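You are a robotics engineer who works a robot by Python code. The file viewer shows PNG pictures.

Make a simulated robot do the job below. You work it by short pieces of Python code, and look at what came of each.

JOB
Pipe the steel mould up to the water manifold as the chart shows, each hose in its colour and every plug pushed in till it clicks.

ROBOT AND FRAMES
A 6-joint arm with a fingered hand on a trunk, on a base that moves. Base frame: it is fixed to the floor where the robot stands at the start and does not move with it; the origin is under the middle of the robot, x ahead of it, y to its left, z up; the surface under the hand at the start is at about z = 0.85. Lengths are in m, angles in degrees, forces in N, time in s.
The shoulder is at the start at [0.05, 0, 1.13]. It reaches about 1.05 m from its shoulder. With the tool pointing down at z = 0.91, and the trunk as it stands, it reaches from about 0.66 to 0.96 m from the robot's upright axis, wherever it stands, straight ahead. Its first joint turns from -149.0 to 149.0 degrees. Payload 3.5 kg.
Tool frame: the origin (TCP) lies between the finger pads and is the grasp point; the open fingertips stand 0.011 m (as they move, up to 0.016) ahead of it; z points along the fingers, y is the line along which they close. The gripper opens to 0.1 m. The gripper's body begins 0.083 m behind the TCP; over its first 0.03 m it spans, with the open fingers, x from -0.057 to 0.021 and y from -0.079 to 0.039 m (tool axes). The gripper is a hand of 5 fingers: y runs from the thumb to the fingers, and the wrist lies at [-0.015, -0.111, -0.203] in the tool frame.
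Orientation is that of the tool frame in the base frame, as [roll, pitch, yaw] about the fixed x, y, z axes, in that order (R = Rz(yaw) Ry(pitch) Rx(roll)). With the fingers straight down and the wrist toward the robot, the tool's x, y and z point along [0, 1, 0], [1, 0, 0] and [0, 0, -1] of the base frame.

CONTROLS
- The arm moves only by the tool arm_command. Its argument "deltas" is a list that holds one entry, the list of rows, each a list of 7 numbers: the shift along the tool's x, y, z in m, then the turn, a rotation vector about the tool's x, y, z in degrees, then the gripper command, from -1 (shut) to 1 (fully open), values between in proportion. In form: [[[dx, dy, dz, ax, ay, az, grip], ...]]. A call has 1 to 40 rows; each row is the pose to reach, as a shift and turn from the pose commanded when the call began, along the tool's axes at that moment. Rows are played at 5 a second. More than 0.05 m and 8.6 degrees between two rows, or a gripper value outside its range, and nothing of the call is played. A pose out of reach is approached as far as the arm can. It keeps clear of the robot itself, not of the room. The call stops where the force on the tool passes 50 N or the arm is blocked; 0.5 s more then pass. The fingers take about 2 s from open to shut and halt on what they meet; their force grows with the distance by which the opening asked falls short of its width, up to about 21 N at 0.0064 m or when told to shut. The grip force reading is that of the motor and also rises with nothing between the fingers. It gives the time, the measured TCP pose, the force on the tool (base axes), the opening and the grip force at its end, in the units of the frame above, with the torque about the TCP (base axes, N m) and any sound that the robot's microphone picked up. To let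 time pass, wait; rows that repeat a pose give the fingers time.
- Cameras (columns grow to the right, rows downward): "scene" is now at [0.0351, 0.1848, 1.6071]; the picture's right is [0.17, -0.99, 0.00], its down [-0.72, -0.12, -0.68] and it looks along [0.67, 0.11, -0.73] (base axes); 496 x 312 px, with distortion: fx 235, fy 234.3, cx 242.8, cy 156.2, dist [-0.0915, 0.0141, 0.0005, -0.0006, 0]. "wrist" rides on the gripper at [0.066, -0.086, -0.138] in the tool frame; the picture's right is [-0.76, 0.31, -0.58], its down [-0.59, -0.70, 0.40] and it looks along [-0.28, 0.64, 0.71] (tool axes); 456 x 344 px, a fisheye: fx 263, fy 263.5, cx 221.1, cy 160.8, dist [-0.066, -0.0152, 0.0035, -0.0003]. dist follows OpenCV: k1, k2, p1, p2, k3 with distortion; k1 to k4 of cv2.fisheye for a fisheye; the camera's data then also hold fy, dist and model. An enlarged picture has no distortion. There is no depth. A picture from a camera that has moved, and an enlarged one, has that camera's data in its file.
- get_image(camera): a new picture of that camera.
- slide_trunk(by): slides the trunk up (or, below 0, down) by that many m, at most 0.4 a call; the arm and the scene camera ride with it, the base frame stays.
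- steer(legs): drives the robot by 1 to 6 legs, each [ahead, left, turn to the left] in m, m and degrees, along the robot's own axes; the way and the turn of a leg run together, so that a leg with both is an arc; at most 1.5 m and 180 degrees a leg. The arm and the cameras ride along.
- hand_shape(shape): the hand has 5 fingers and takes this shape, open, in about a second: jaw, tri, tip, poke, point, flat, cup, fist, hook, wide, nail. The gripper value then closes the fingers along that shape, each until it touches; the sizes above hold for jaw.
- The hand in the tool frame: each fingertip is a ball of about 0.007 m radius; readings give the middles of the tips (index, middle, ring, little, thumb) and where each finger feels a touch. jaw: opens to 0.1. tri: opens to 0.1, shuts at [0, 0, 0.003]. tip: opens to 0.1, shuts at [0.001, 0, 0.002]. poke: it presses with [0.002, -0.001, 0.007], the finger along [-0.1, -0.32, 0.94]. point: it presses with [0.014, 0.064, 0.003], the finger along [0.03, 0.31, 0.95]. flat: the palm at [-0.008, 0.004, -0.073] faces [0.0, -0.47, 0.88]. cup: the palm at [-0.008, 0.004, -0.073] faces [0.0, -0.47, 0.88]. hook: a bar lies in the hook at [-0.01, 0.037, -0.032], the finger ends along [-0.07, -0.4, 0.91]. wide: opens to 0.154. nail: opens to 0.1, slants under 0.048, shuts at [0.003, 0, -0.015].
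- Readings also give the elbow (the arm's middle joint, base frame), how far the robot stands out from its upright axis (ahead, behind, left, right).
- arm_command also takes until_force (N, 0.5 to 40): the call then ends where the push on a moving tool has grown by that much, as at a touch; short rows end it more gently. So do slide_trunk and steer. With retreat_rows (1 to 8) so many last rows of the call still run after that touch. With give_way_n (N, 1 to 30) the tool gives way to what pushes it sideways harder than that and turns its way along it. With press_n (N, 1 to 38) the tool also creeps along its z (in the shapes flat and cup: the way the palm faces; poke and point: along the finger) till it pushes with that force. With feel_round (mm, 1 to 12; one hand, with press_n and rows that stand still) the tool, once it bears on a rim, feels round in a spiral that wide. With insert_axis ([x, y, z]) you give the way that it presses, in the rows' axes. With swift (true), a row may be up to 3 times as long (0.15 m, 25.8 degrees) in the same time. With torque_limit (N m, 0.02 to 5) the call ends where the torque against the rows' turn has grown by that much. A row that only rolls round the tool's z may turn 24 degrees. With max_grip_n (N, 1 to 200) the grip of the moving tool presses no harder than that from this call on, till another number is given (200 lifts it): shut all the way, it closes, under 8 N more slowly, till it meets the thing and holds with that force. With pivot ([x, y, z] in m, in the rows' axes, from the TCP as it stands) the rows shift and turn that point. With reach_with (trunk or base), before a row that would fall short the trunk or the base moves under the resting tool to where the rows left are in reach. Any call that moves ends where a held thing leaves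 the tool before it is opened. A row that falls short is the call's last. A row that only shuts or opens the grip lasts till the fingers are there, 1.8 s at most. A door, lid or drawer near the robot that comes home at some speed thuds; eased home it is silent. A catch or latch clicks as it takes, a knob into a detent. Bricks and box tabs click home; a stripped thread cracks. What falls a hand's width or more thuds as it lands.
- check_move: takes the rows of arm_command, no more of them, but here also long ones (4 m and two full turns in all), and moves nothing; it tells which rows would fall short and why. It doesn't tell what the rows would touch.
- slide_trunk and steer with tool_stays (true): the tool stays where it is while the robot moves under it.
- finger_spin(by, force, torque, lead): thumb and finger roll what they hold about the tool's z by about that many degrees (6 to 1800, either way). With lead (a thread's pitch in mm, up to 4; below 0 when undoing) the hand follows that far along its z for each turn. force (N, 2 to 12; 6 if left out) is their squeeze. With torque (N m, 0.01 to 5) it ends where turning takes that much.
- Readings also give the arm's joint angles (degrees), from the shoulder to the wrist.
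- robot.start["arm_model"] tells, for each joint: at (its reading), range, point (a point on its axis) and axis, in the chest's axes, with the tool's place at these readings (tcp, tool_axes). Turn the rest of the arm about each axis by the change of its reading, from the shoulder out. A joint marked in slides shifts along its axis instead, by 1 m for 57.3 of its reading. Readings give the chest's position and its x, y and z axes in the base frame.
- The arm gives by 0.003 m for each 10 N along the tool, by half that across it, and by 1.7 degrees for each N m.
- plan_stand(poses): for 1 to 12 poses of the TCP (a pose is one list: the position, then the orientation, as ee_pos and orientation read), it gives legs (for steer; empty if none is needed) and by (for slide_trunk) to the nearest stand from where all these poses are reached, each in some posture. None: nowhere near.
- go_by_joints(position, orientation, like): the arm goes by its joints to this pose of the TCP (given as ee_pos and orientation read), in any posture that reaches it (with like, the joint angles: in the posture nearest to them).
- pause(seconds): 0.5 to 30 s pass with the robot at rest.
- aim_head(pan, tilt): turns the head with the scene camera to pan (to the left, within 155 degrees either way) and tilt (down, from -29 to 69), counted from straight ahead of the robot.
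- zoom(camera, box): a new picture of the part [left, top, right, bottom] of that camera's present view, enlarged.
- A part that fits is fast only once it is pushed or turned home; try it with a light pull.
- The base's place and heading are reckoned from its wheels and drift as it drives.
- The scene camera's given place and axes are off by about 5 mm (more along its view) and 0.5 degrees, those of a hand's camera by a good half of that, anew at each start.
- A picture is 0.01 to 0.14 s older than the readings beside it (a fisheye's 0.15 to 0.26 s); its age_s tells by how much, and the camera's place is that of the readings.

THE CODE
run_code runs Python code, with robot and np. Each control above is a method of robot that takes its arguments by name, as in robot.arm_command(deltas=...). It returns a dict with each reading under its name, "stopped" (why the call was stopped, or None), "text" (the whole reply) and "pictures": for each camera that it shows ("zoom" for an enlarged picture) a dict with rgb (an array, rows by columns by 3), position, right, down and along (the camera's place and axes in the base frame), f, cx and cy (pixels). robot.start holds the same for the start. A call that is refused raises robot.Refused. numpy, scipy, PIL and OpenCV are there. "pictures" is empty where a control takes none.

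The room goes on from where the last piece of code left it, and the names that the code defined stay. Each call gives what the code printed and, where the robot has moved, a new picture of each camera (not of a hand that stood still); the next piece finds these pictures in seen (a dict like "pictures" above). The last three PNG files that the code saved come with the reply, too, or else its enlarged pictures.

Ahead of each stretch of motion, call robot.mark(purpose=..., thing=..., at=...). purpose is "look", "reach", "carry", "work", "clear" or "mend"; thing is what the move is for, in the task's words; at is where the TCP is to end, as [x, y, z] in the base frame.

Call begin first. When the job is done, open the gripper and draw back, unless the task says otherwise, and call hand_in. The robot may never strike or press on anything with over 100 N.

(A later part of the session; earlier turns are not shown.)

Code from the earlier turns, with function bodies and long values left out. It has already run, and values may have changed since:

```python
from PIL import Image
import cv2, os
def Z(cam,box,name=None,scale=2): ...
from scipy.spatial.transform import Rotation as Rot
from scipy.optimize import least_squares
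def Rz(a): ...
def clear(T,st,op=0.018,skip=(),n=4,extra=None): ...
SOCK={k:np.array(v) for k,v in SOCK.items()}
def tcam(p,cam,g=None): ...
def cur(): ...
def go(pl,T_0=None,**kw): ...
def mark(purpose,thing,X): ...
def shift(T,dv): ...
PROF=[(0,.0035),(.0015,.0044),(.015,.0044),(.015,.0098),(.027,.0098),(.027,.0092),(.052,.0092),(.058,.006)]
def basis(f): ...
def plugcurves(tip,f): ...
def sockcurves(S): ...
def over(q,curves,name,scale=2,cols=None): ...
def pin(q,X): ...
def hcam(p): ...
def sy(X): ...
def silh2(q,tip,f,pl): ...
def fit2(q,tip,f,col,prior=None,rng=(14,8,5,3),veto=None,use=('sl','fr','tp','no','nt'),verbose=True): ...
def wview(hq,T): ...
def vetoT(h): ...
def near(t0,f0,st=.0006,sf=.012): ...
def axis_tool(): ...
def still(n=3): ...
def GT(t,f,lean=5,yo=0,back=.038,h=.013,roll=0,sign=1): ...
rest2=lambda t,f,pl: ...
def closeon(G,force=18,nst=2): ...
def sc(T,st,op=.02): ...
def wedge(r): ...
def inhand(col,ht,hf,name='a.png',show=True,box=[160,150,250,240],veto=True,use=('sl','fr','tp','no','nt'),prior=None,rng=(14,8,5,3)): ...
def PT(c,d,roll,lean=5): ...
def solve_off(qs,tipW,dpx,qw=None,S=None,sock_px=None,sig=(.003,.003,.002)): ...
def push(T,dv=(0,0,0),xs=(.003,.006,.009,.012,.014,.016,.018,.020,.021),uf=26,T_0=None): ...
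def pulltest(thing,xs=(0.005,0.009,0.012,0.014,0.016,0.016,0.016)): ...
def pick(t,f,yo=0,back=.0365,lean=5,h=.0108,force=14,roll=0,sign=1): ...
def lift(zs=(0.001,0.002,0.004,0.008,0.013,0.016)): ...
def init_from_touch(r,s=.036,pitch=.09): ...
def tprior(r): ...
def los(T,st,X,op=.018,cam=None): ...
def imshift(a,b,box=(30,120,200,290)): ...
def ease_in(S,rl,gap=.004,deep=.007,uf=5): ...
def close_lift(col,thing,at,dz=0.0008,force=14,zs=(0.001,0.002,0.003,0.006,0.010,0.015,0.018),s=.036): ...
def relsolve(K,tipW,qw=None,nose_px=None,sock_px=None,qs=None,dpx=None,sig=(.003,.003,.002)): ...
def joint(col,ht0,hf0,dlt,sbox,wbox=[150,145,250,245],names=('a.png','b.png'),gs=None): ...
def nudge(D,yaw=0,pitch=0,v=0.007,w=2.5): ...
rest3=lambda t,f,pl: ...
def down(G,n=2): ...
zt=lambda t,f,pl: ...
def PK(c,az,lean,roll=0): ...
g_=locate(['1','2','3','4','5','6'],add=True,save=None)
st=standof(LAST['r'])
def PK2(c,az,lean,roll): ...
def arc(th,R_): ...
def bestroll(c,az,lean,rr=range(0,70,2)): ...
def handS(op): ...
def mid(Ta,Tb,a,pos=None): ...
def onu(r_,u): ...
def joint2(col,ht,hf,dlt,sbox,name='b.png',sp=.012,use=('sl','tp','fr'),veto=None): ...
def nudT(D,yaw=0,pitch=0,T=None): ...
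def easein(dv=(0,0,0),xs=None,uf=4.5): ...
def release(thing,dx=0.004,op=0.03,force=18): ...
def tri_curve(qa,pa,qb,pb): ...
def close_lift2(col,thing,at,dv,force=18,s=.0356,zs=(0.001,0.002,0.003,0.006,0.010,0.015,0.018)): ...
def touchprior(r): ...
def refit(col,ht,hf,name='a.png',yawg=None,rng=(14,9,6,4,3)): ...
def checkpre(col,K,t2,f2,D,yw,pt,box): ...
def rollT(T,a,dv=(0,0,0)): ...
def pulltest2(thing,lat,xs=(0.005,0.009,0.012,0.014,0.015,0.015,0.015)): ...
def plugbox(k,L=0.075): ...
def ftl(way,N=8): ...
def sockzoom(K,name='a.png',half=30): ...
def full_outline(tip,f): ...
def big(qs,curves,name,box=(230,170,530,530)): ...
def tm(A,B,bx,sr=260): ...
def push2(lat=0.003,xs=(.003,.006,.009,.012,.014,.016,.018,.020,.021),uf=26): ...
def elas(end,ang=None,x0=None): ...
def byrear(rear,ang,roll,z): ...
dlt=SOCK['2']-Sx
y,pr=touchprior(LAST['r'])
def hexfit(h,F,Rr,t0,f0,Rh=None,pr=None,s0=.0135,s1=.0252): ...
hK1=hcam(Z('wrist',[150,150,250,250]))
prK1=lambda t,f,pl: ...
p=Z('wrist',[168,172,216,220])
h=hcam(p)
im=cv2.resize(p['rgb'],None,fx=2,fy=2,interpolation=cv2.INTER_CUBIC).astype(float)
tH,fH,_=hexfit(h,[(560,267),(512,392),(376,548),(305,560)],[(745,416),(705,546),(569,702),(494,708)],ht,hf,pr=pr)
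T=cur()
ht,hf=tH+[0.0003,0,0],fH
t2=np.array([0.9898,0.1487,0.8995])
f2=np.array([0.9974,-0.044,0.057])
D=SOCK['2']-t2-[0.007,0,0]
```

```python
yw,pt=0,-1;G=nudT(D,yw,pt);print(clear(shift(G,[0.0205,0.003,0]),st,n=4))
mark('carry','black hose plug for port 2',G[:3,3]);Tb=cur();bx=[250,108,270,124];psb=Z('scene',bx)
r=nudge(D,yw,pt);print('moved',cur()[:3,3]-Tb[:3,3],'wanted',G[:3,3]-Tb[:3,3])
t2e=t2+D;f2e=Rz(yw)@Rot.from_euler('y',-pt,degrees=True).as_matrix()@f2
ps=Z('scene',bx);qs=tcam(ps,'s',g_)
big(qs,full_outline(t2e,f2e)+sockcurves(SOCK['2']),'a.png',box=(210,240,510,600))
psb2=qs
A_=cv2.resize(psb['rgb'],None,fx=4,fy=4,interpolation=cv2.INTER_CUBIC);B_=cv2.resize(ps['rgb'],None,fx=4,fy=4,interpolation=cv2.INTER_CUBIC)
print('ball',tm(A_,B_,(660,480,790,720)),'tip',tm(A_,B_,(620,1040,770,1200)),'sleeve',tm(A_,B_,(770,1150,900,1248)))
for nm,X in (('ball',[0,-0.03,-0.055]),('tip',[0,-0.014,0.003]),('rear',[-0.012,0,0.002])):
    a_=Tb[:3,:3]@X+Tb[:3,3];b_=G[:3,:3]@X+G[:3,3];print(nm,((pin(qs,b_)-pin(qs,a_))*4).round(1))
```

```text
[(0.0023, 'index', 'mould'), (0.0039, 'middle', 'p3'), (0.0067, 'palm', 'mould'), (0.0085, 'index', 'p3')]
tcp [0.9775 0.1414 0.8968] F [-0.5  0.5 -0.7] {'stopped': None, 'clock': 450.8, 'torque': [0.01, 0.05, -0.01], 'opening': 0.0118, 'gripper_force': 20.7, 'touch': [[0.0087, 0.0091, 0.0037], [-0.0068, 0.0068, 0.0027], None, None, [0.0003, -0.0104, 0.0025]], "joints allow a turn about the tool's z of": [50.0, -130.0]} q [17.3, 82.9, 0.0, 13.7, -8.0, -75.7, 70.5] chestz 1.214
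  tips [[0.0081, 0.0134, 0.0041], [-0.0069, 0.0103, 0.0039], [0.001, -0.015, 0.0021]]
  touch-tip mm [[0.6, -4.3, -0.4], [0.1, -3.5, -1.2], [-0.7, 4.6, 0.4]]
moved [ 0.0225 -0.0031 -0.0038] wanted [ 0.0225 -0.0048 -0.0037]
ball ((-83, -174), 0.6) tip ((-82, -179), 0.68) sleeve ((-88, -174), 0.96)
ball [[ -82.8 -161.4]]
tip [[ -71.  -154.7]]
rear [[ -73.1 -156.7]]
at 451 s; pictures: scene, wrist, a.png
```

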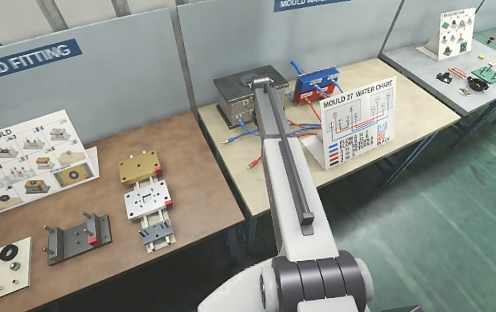

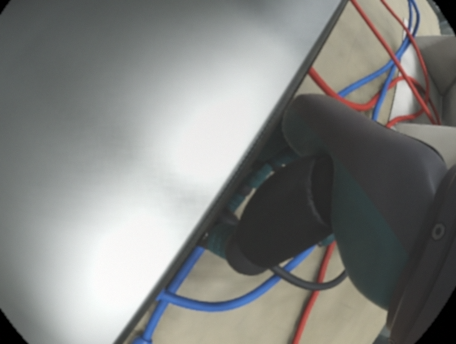

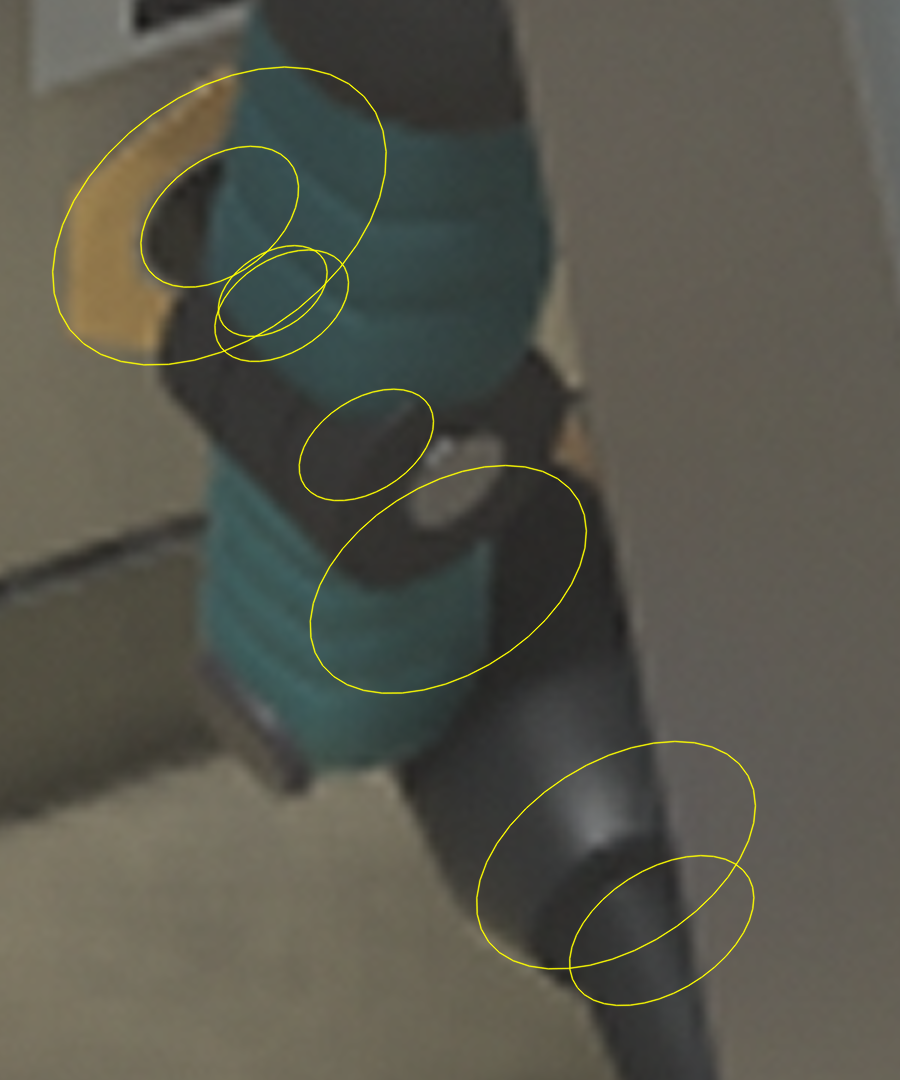

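```python
acc=[];
for i in range(6): ps=Z('scene',bx);acc.append(ps['rgb'].astype(float))
av=np.mean(acc,0);qs=tcam(ps,'s',g_)
im=cv2.resize(av,None,fx=6,fy=6,interpolation=cv2.INTER_CUBIC)[720:1800,630:1530];Image.fromarray(np.clip((im-25)*3.0,0,255).astype(np.uint8)).save('a.png')
acc=[]
for i in range(4): p=Z('wrist',[190,150,290,250]);acc.append(p['rgb'].astype(float))
im=cv2.resize(np.mean(acc,0),None,fx=2,fy=2,interpolation=cv2.INTER_CUBIC);Image.fromarray(np.clip((im-10)*3.0,0,255).astype(np.uint8)).save('b.png');hw=hcam(p)
qq=dict(hw);qq['rgb']=np.clip((np.mean(acc,0)-10)*3,0,255).astype(np.uint8);over(qq,plugcurves(ht,hf),'c.png')
```

```text
at 451 s; pictures: a.png, b.png, c.png
```

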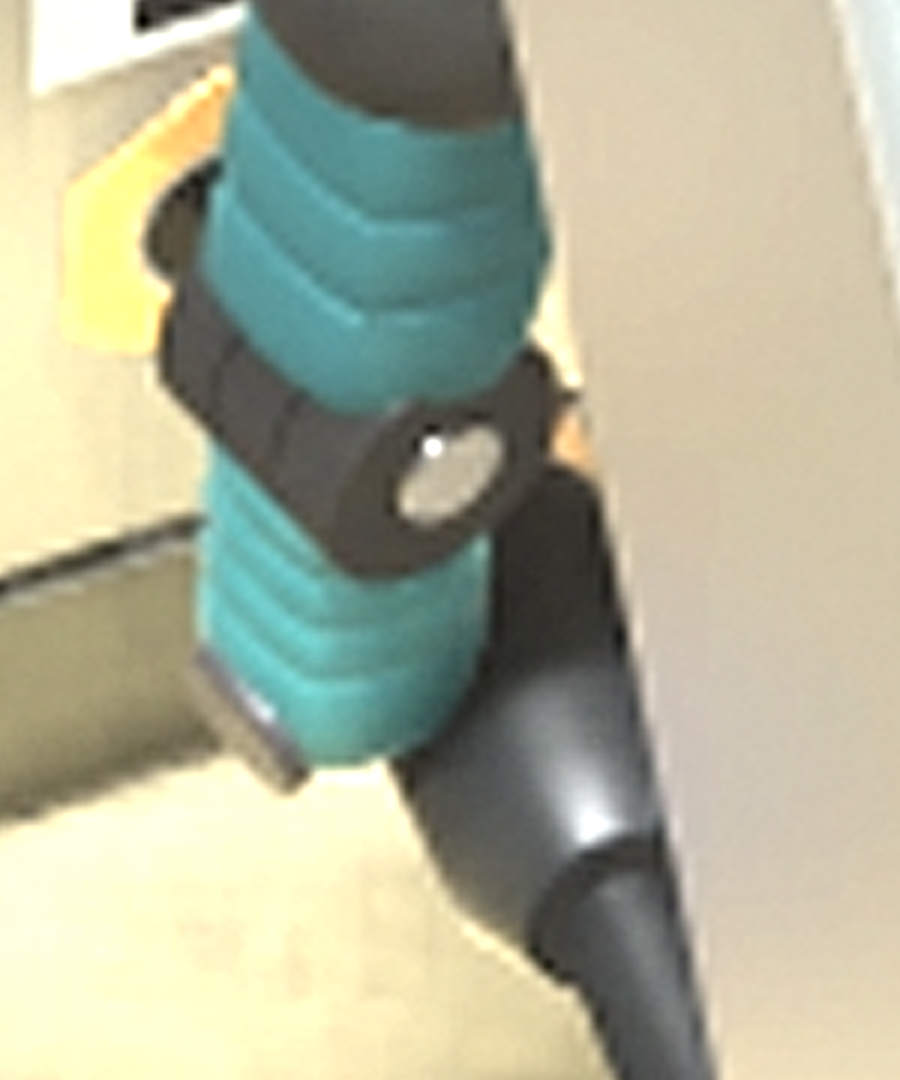

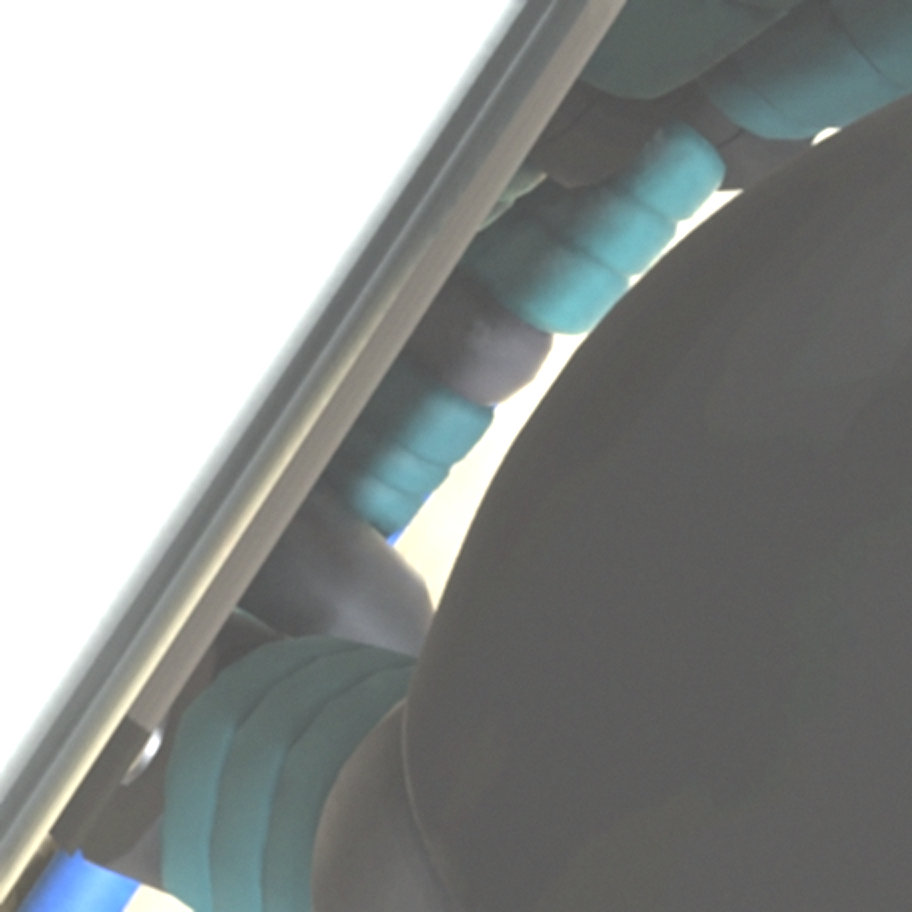

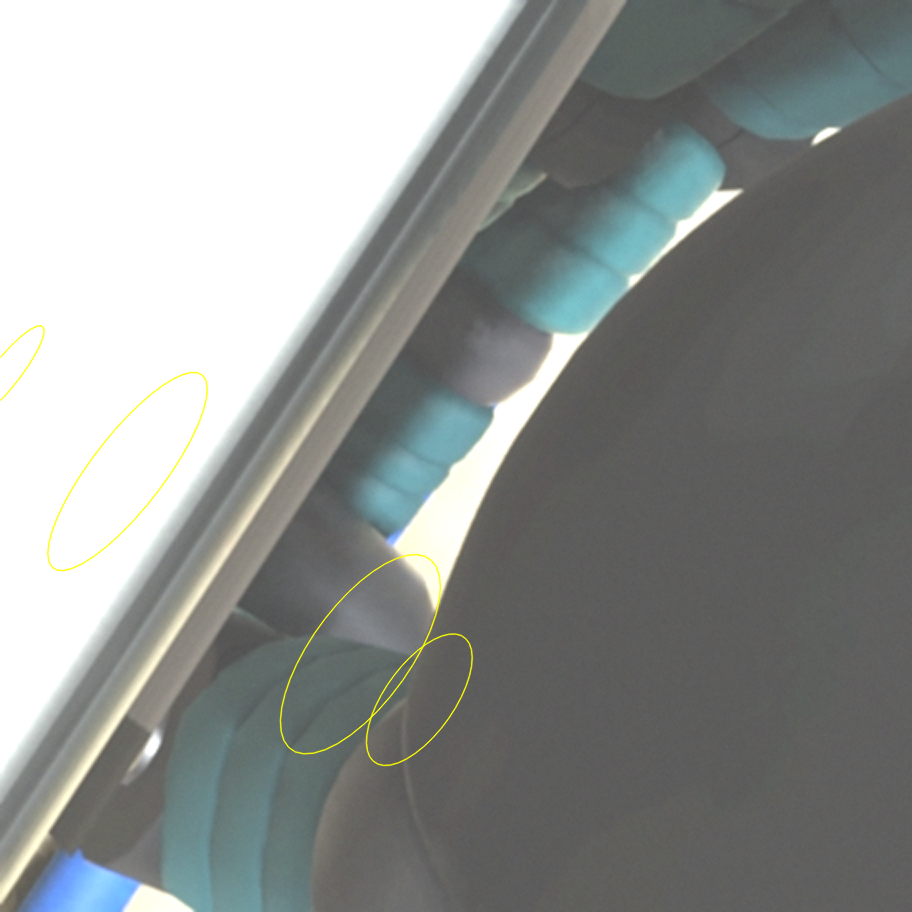

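```python
from scipy.spatial import ConvexHull
def circ(t,f,s,rr,n=90):
    f,a,b=basis(f);an=np.linspace(0,2*np.pi,n,endpoint=False);return t-f*s+rr*(np.outer(np.cos(an),a)+np.outer(np.sin(an),b))
def sdist(poly,pt): 
    hl=ConvexHull(poly);return (hl.equations[:,:2]@pt+hl.equations[:,2]).max()
def to1(pts,sc,off=(0,0)): return (np.array(pts,float)+off+.5)/sc-.5
S_body=to1([(392,772),(420,835),(445,882),(462,912),(500,937)],6,(630,720));S_rear=to1([(528,935),(570,985),(560,875),(600,848),(650,835)],6,(630,720));S_fr=to1([(555,463),(580,473),(598,490)],6,(630,720))
W_body=to1([(360,520),(385,540),(405,560),(423,580),(432,605)],2)
T=cur();Rt=T[:3,:3]
def model(x):
    # x: hand error (3), in-grip shift y,z,x (3), in-grip yaw, pitch
    Rr=Rot.from_rotvec([0,x[7],x[6]]).as_matrix();c0=ht-hf*ht[0];f=Rr@hf;t=c0+np.array([x[5],x[3],x[4]])+f*ht[0]
    return t,f,t2e+Rt@(t-ht)+x[:3],Rt@f
def res(x):
    t,f,tw_,fw_=model(x);o=[]
    body=np.vstack([circ(tw_,fw_,s,rr) for s,rr in PROF[3:]]);o+=[sdist(pin(qs,body),p_)/.5 for p_ in S_body]
    o+=[sdist(pin(qs,circ(tw_,fw_,.055,.0058)),p_)/.8 for p_ in S_rear]+[sdist(pin(qs,circ(tw_,fw_,.0252,.0088)),p_)/.8 for p_ in S_fr]
    o+=[sdist(pin(hw,np.vstack([circ(t,f,s,rr) for s,rr in PROF[3:]])),p_)/1.5 for p_ in W_body]
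    return np.r_[o,(x[:3]-[0,-0.0005,0])/.001,x[3]/.0008,x[4]/.0005,x[5]/.0005,x[6]/.1,x[7]/.04]
s=least_squares(res,np.zeros(8),x_scale=[.001]*6+[.03]*2,diff_step=None);t,f,tw_,fw_=model(s.x);print(s.x.round(4),s.fun.round(1));print('tip',tw_,fw_,'to socket',SOCK['2']-tw_)
C=np.linalg.inv(s.jac.T@s.jac);J=np.array([(model(s.x+np.eye(8)[i]*1e-5)[2]-tw_)/1e-5 for i in range(8)]).T;print('sd',np.sqrt(np.diag(J@C@J.T)))
big(qs,full_outline(tw_,fw_)+sockcurves(SOCK['2']),'a.png',box=(210,240,510,600))
```

```text
[ 0.0006 -0.0007  0.0005 -0.0002  0.0001  0.0005  0.12   -0.0063] [ 0.2  0.7 -0.1 -0.6 -1.8  0.9  0.9  0.  -0.2 -0.4 -1.1 -0.1  0.5 -0.5  0.6  0.5 -0.1 -0.8  0.6 -0.2  0.5 -0.2  0.3  1.1  1.2 -0.2]
tip [1.0132 0.1398 0.8936] [ 0.9894 -0.1449 -0.0098] to socket [0.0061 0.0041 0.0016]
sd [0.0007 0.0007 0.001 ]
at 451 s; pictures: a.png
```

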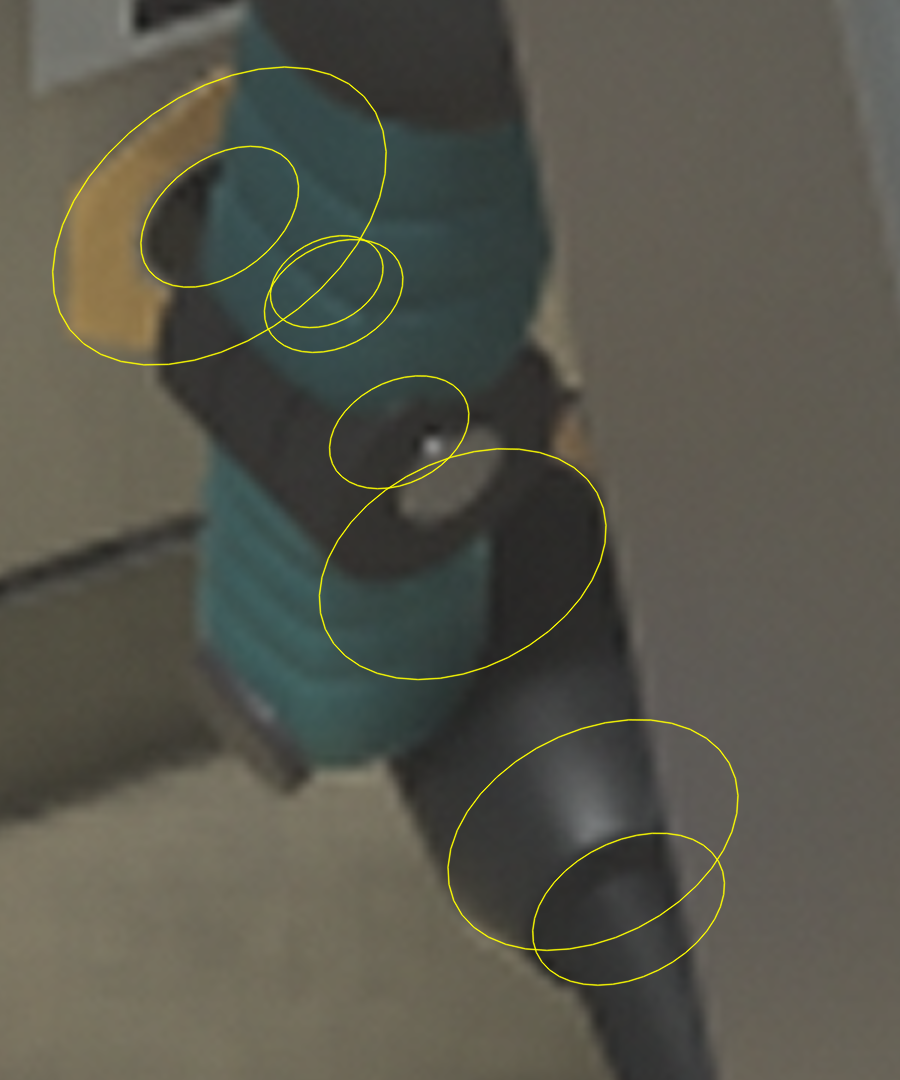

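```python
ht,hf=t,f;t2,f2=tw_,fw_;D=np.array([-0.0005,0.0038,0.0014]);yw,pt=4,1.5
G=nudT(D,yw,pt);print(G[:3,3],clear(shift(G,[0.0205,0.001,0]),st,n=4))
Tb=cur();r=nudge(D,yw,pt);print('moved',cur()[:3,3]-Tb[:3,3],'wanted',G[:3,3]-Tb[:3,3])
t2e=t2+D;f2e=Rz(yw)@Rot.from_euler('y',-pt,degrees=True).as_matrix()@f2
def shots(bx,box=(210,240,510,600)):
    acc=[]
    for i in range(5): ps=Z('scene',bx);acc.append(ps['rgb'].astype(float))
    qs=tcam(ps,'s',g_);qs['rgb']=np.clip((np.mean(acc,0)-25)*2.4,0,255).astype(np.uint8);big(qs,[],'a.png',box);big(qs,full_outline(t2e,f2e),'b.png',box)
    acc=[]
    for i in range(3): p=Z('wrist',[170,150,270,250]);acc.append(p['rgb'].astype(float))
    hw=hcam(p);hw['rgb']=np.clip((np.mean(acc,0)-10)*2.5,0,255).astype(np.uint8);over(hw,plugcurves(ht,hf),'c.png');return qs,hw
qs,hw=shots(bx)
```

```text
[0.9769 0.1427 0.8973] [(0.0012, 'index', 'mould'), (0.0043, 'middle', 'p3'), (0.0063, 'palm', 'mould'), (0.0103, 'index', 'p3')]
tcp [0.9762 0.1403 0.8964] F [0.4 1.2 1.3] {'stopped': None, 'clock': 452.8, 'torque': [0.01, -0.01, -0.02], 'opening': 0.0115, 'gripper_force': 21.0, 'touch': [[0.007, 0.0101, 0.0033], [-0.0074, 0.0069, 0.0029], None, None, [-0.0014, -0.0103, 0.0018]], "joints allow a turn about the tool's z of": [50.0, -130.0]} q [17.7, 82.8, 0.0, 13.4, -6.8, -74.0, 66.4] chestz 1.214
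  tips [[0.0064, 0.0142, 0.0039], [-0.0082, 0.0088, 0.0026], [-0.0003, -0.0144, 0.0018]]
  touch-tip mm [[0.6, -4.1, -0.6], [0.8, -1.9, 0.3], [-1.1, 4.1, 0.0]]
moved [-0.0013 -0.0011 -0.0004] wanted [-0.0006  0.0013  0.0005]
at 453 s; pictures: scene, wrist, a.png, b.png, c.png
```

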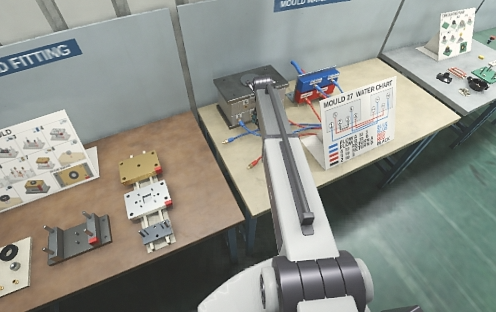

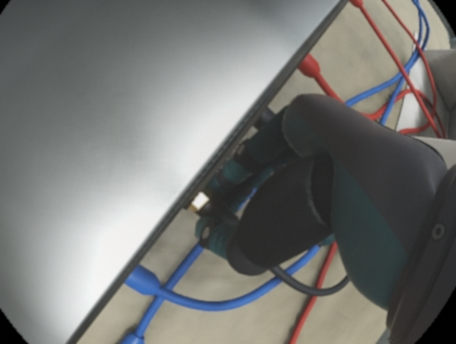

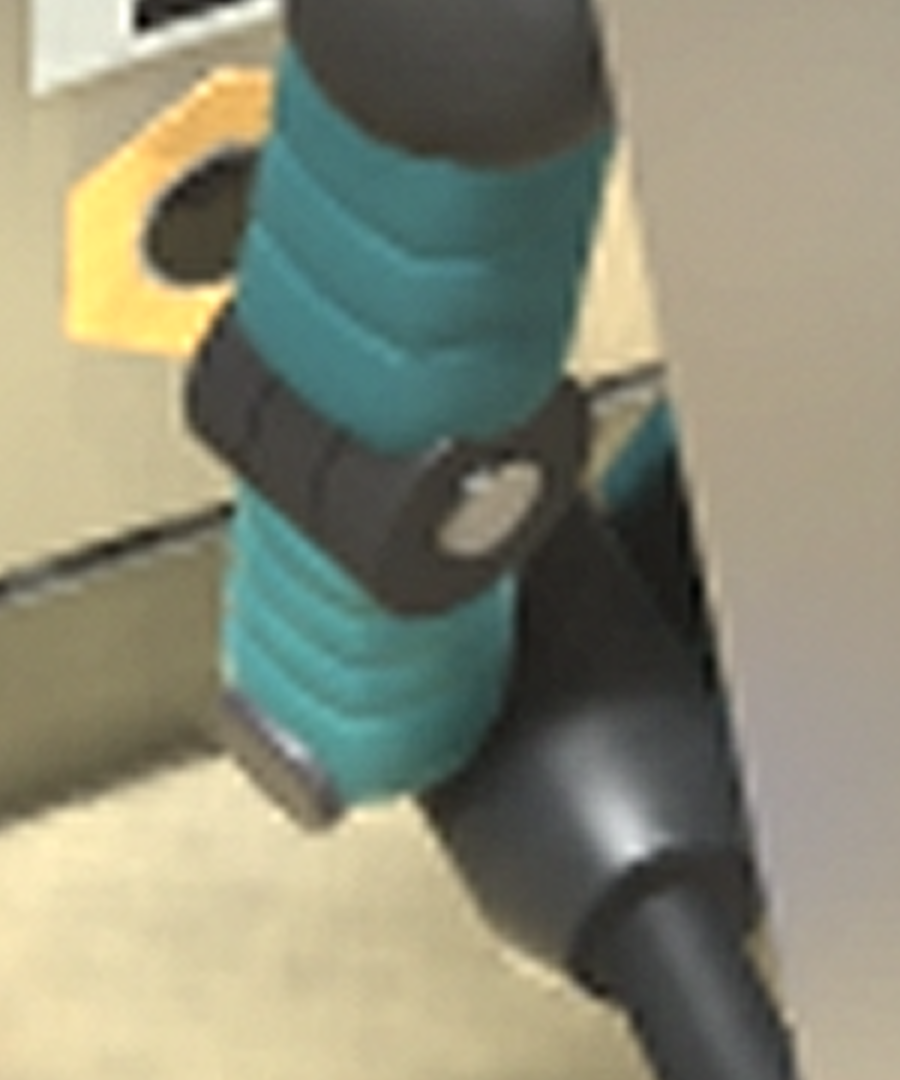

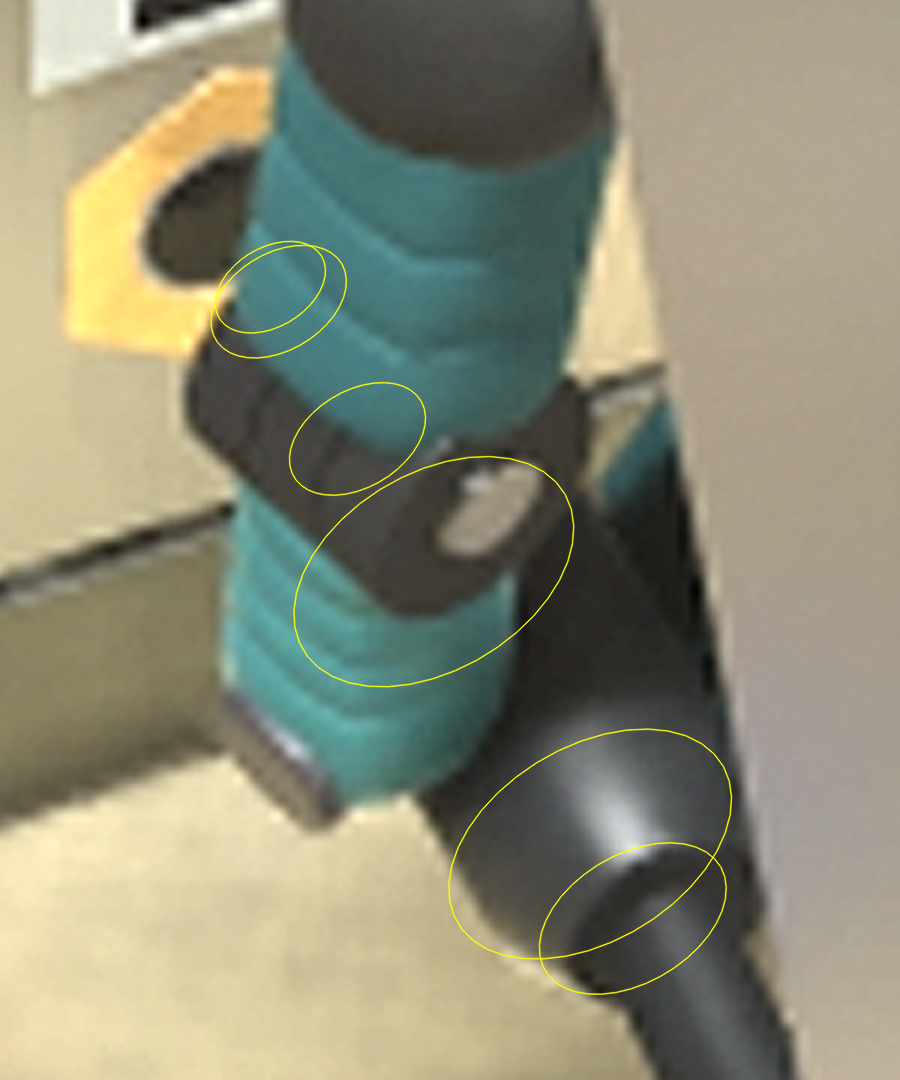

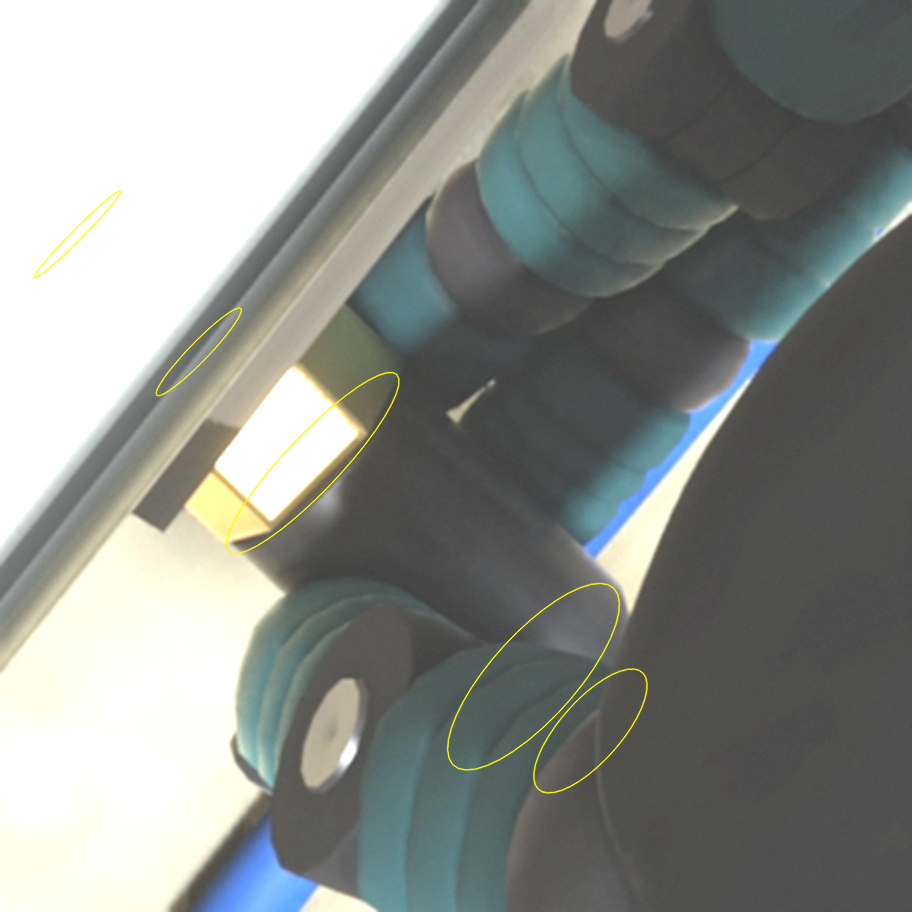

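```python
S_body=to1([(420,802),(450,855),(485,912),(530,945),(610,520),(650,590),(700,680)],6,(630,720));S_rear=to1([(570,950),(600,895),(650,857),(700,848),(745,862),(762,915),(610,1000)],6,(630,720));S_fr=[]
W_body=to1([(470,440),(520,487),(570,533),(600,565),(622,595),(240,548),(285,592)],2);W_fr=to1([(400,370),(368,435),(275,532),(232,545)],2)
T=cur();Rt=T[:3,:3]
def res(x):
    t,f,tw_,fw_=model(x);o=[]
    body=np.vstack([circ(tw_,fw_,s,rr) for s,rr in PROF[3:]]);o+=[sdist(pin(qs,body),p_)/.5 for p_ in S_body]
    o+=[sdist(pin(qs,circ(tw_,fw_,.055,.0058)),p_)/.8 for p_ in S_rear]+[sdist(pin(qs,circ(tw_,fw_,.0252,.0088)),p_)/.8 for p_ in S_fr]
    o+=[sdist(pin(hw,np.vstack([circ(t,f,s,rr) for s,rr in PROF[3:]])),p_)/1.5 for p_ in W_body]+[sdist(pin(hw,circ(t,f,.0252,.0088)),p_)/2 for p_ in W_fr]
    return np.r_[o,(x[:3]-[-0.0005,-0.0015,-0.0005])/np.array([.001,.0015,.001]),x[3]/.0008,x[4]/.0005,x[5]/.0005,x[6]/.1,x[7]/.03]
s=least_squares(res,np.zeros(8),x_scale=[.001]*6+[.03]*2);t,f,tw_,fw_=model(s.x);print(s.x.round(4),s.fun.round(1));print('tip',tw_,fw_,'to socket',SOCK['2']-tw_)
C=np.linalg.inv(s.jac.T@s.jac);J=np.array([(model(s.x+np.eye(8)[i]*1e-5)[2]-tw_)/1e-5 for i in range(8)]).T;print('sd',np.sqrt(np.diag(J@C@J.T)))
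big(qs,full_outline(tw_,fw_)+sockcurves(SOCK['2']),'a.png',box=(210,240,510,600));over(hw,plugcurves(t,f),'b.png')
# the blue plug in port 1 as a reference for the wrist camera's sideways offset
p=Z('wrist',[110,230,200,320]);q=wview(hcam(p),T);over(q,plugcurves(SOCK['1']+[0.0135,0,0],np.array([1.,0,0])),'c.png');print('kin tip',Rt@t+T[:3,3])
```

```text
[-0.0002 -0.0017 -0.0004  0.0008  0.0001  0.     -0.0175  0.0082] [ 0.2  0.2 -0.5 -3.1 -0.4 -0.6 -1.3  0.5 -0.2  0.2 -0.5 -0.5  1.7  1.3 -0.8 -0.4  0.1 -0.6 -0.3 -1.2 -0.7  0.1 -0.3  0.4 -0.1  0.3 -0.1  0.1  1.
  0.2  0.1 -0.2  0.3]
tip [1.0127 0.1418 0.8946] [ 0.9971 -0.0705  0.029 ] to socket [0.0067 0.0021 0.0006]
sd [0.0007 0.0005 0.001 ]
kin tip [1.0119 0.1402 0.8959]
at 453 s; pictures: a.png, b.png, c.png
```

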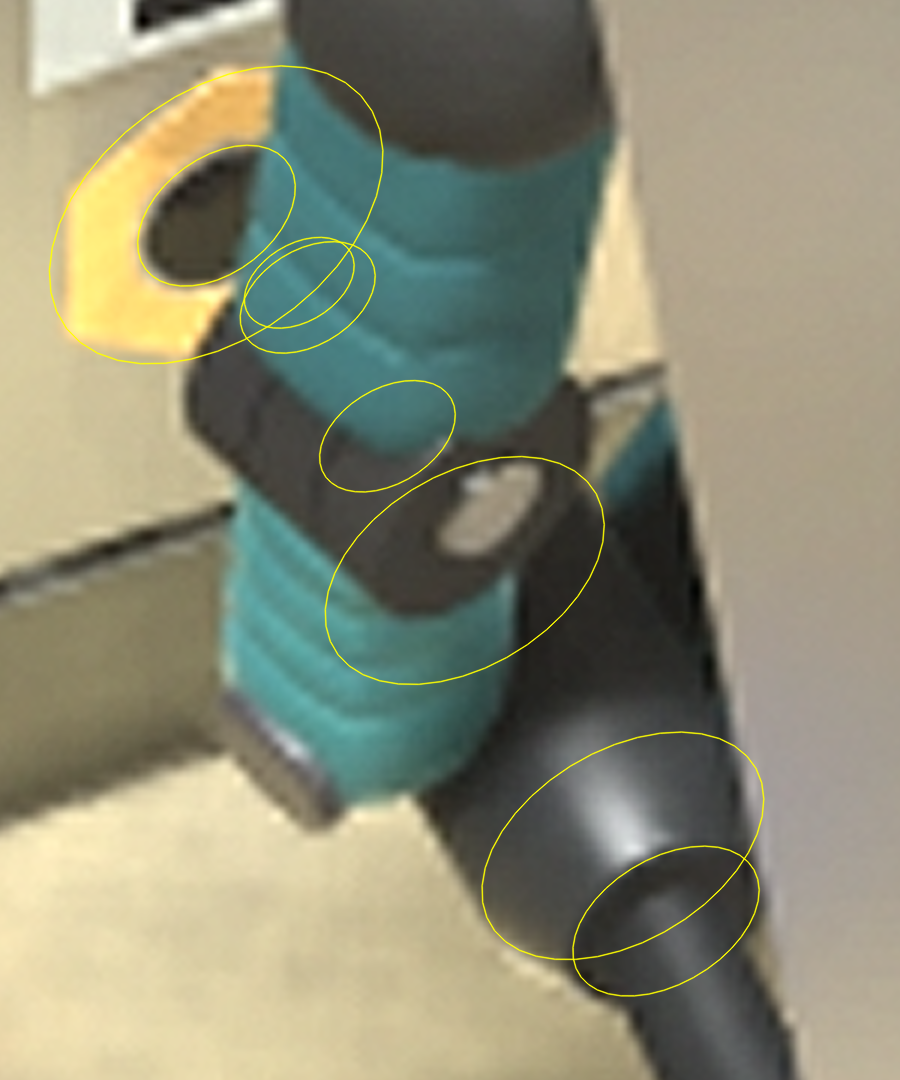

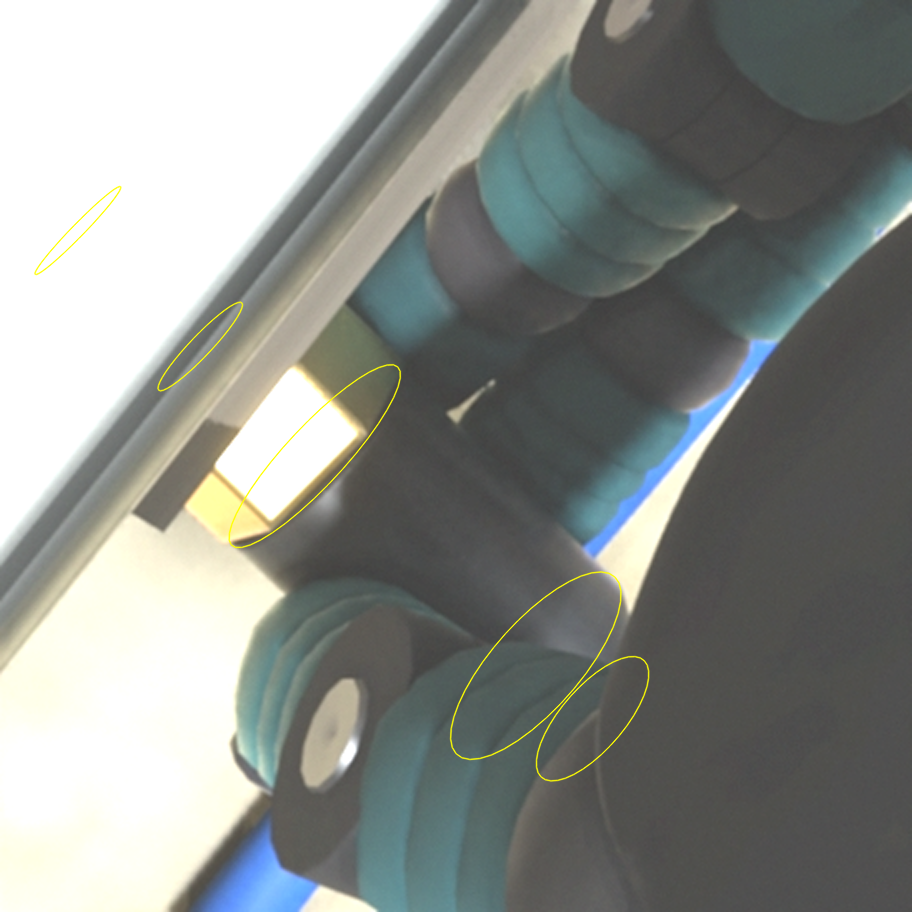

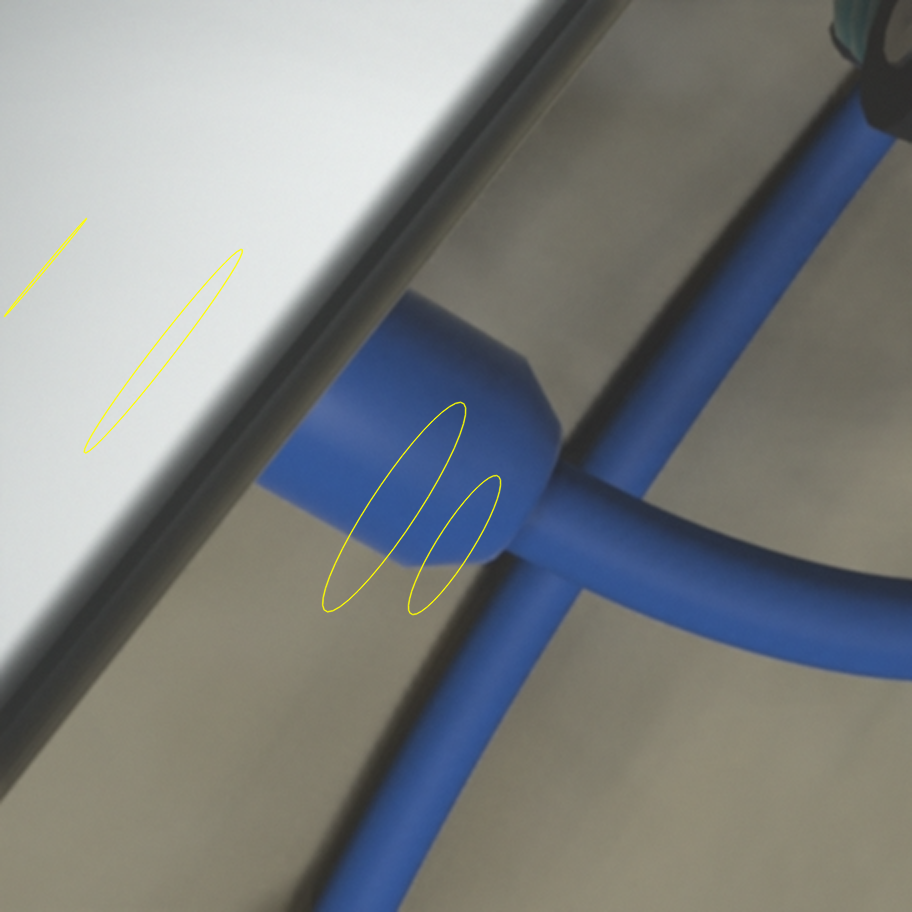

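```python
ht,hf=t,f;t2,f2=tw_,fw_;mark('work','push black plug into port 2',cur()[:3,3]+[0.02,0,0])
psb=Z('scene',bx);Tb=cur();D=np.array([0.003,0.0018,0.0005])
r=go([(shift(Tb,D*0.5),-1.0),(shift(Tb,D),-1.0)],T_0=Tb);wedge(r);print('moved',cur()[:3,3]-Tb[:3,3])
ps=Z('scene',bx)
A_=cv2.resize(psb['rgb'],None,fx=6,fy=6,interpolation=cv2.INTER_CUBIC);B_=cv2.resize(ps['rgb'],None,fx=6,fy=6,interpolation=cv2.INTER_CUBIC)
print('knuckle',tm(A_,B_,(800,1020,1200,1340),sr=120),'sleeve',tm(A_,B_,(1040,1530,1330,1760),sr=120))
print('expected',((pin(qs,t2-f2*.045+D)-pin(qs,t2-f2*.045))*6).round(1),[((pin(qs,t2-f2*.045+np.eye(3)[i]*.001)-pin(qs,t2-f2*.045))*6).round(1) for i in range(3)])
hb=hw;t2e=t2+D;f2e=f2;qs,hw=shots(bx)
```

```text
tcp [0.9797 0.1433 0.8968] F [ 0.8  0.5 -0.2] {'stopped': None, 'clock': 453.3, 'torque': [-0.01, 0.0, -0.03], 'opening': 0.0114, 'gripper_force': 21.0, 'touch': [[0.0072, 0.0102, 0.0036], [-0.0071, 0.0076, 0.003], None, None, [-0.0009, -0.0101, 0.0017]], "joints allow a turn about the tool's z of": [50.0, -130.0]} q [17.5, 82.9, 0.0, 13.5, -6.8, -74.2, 66.6] chestz 1.214
  tips [[0.0064, 0.0142, 0.0039], [-0.0082, 0.0088, 0.0026], [-0.0003, -0.0144, 0.0018]]
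  touch-tip mm [[0.8, -4.0, -0.3], [1.1, -1.2, 0.4], [-0.6, 4.3, -0.1]]
moved [0.0035 0.003  0.0004]
knuckle ((-49, -32), 0.92) sleeve ((-44, -32), 0.99)
expected [[-51.1 -30.2]] [array([[ -7.9, -11.1]]), array([[-15.4,   5.2]]), array([[  0.8, -12.5]])]
at 453 s; pictures: scene, wrist, a.png, b.png, c.png
```

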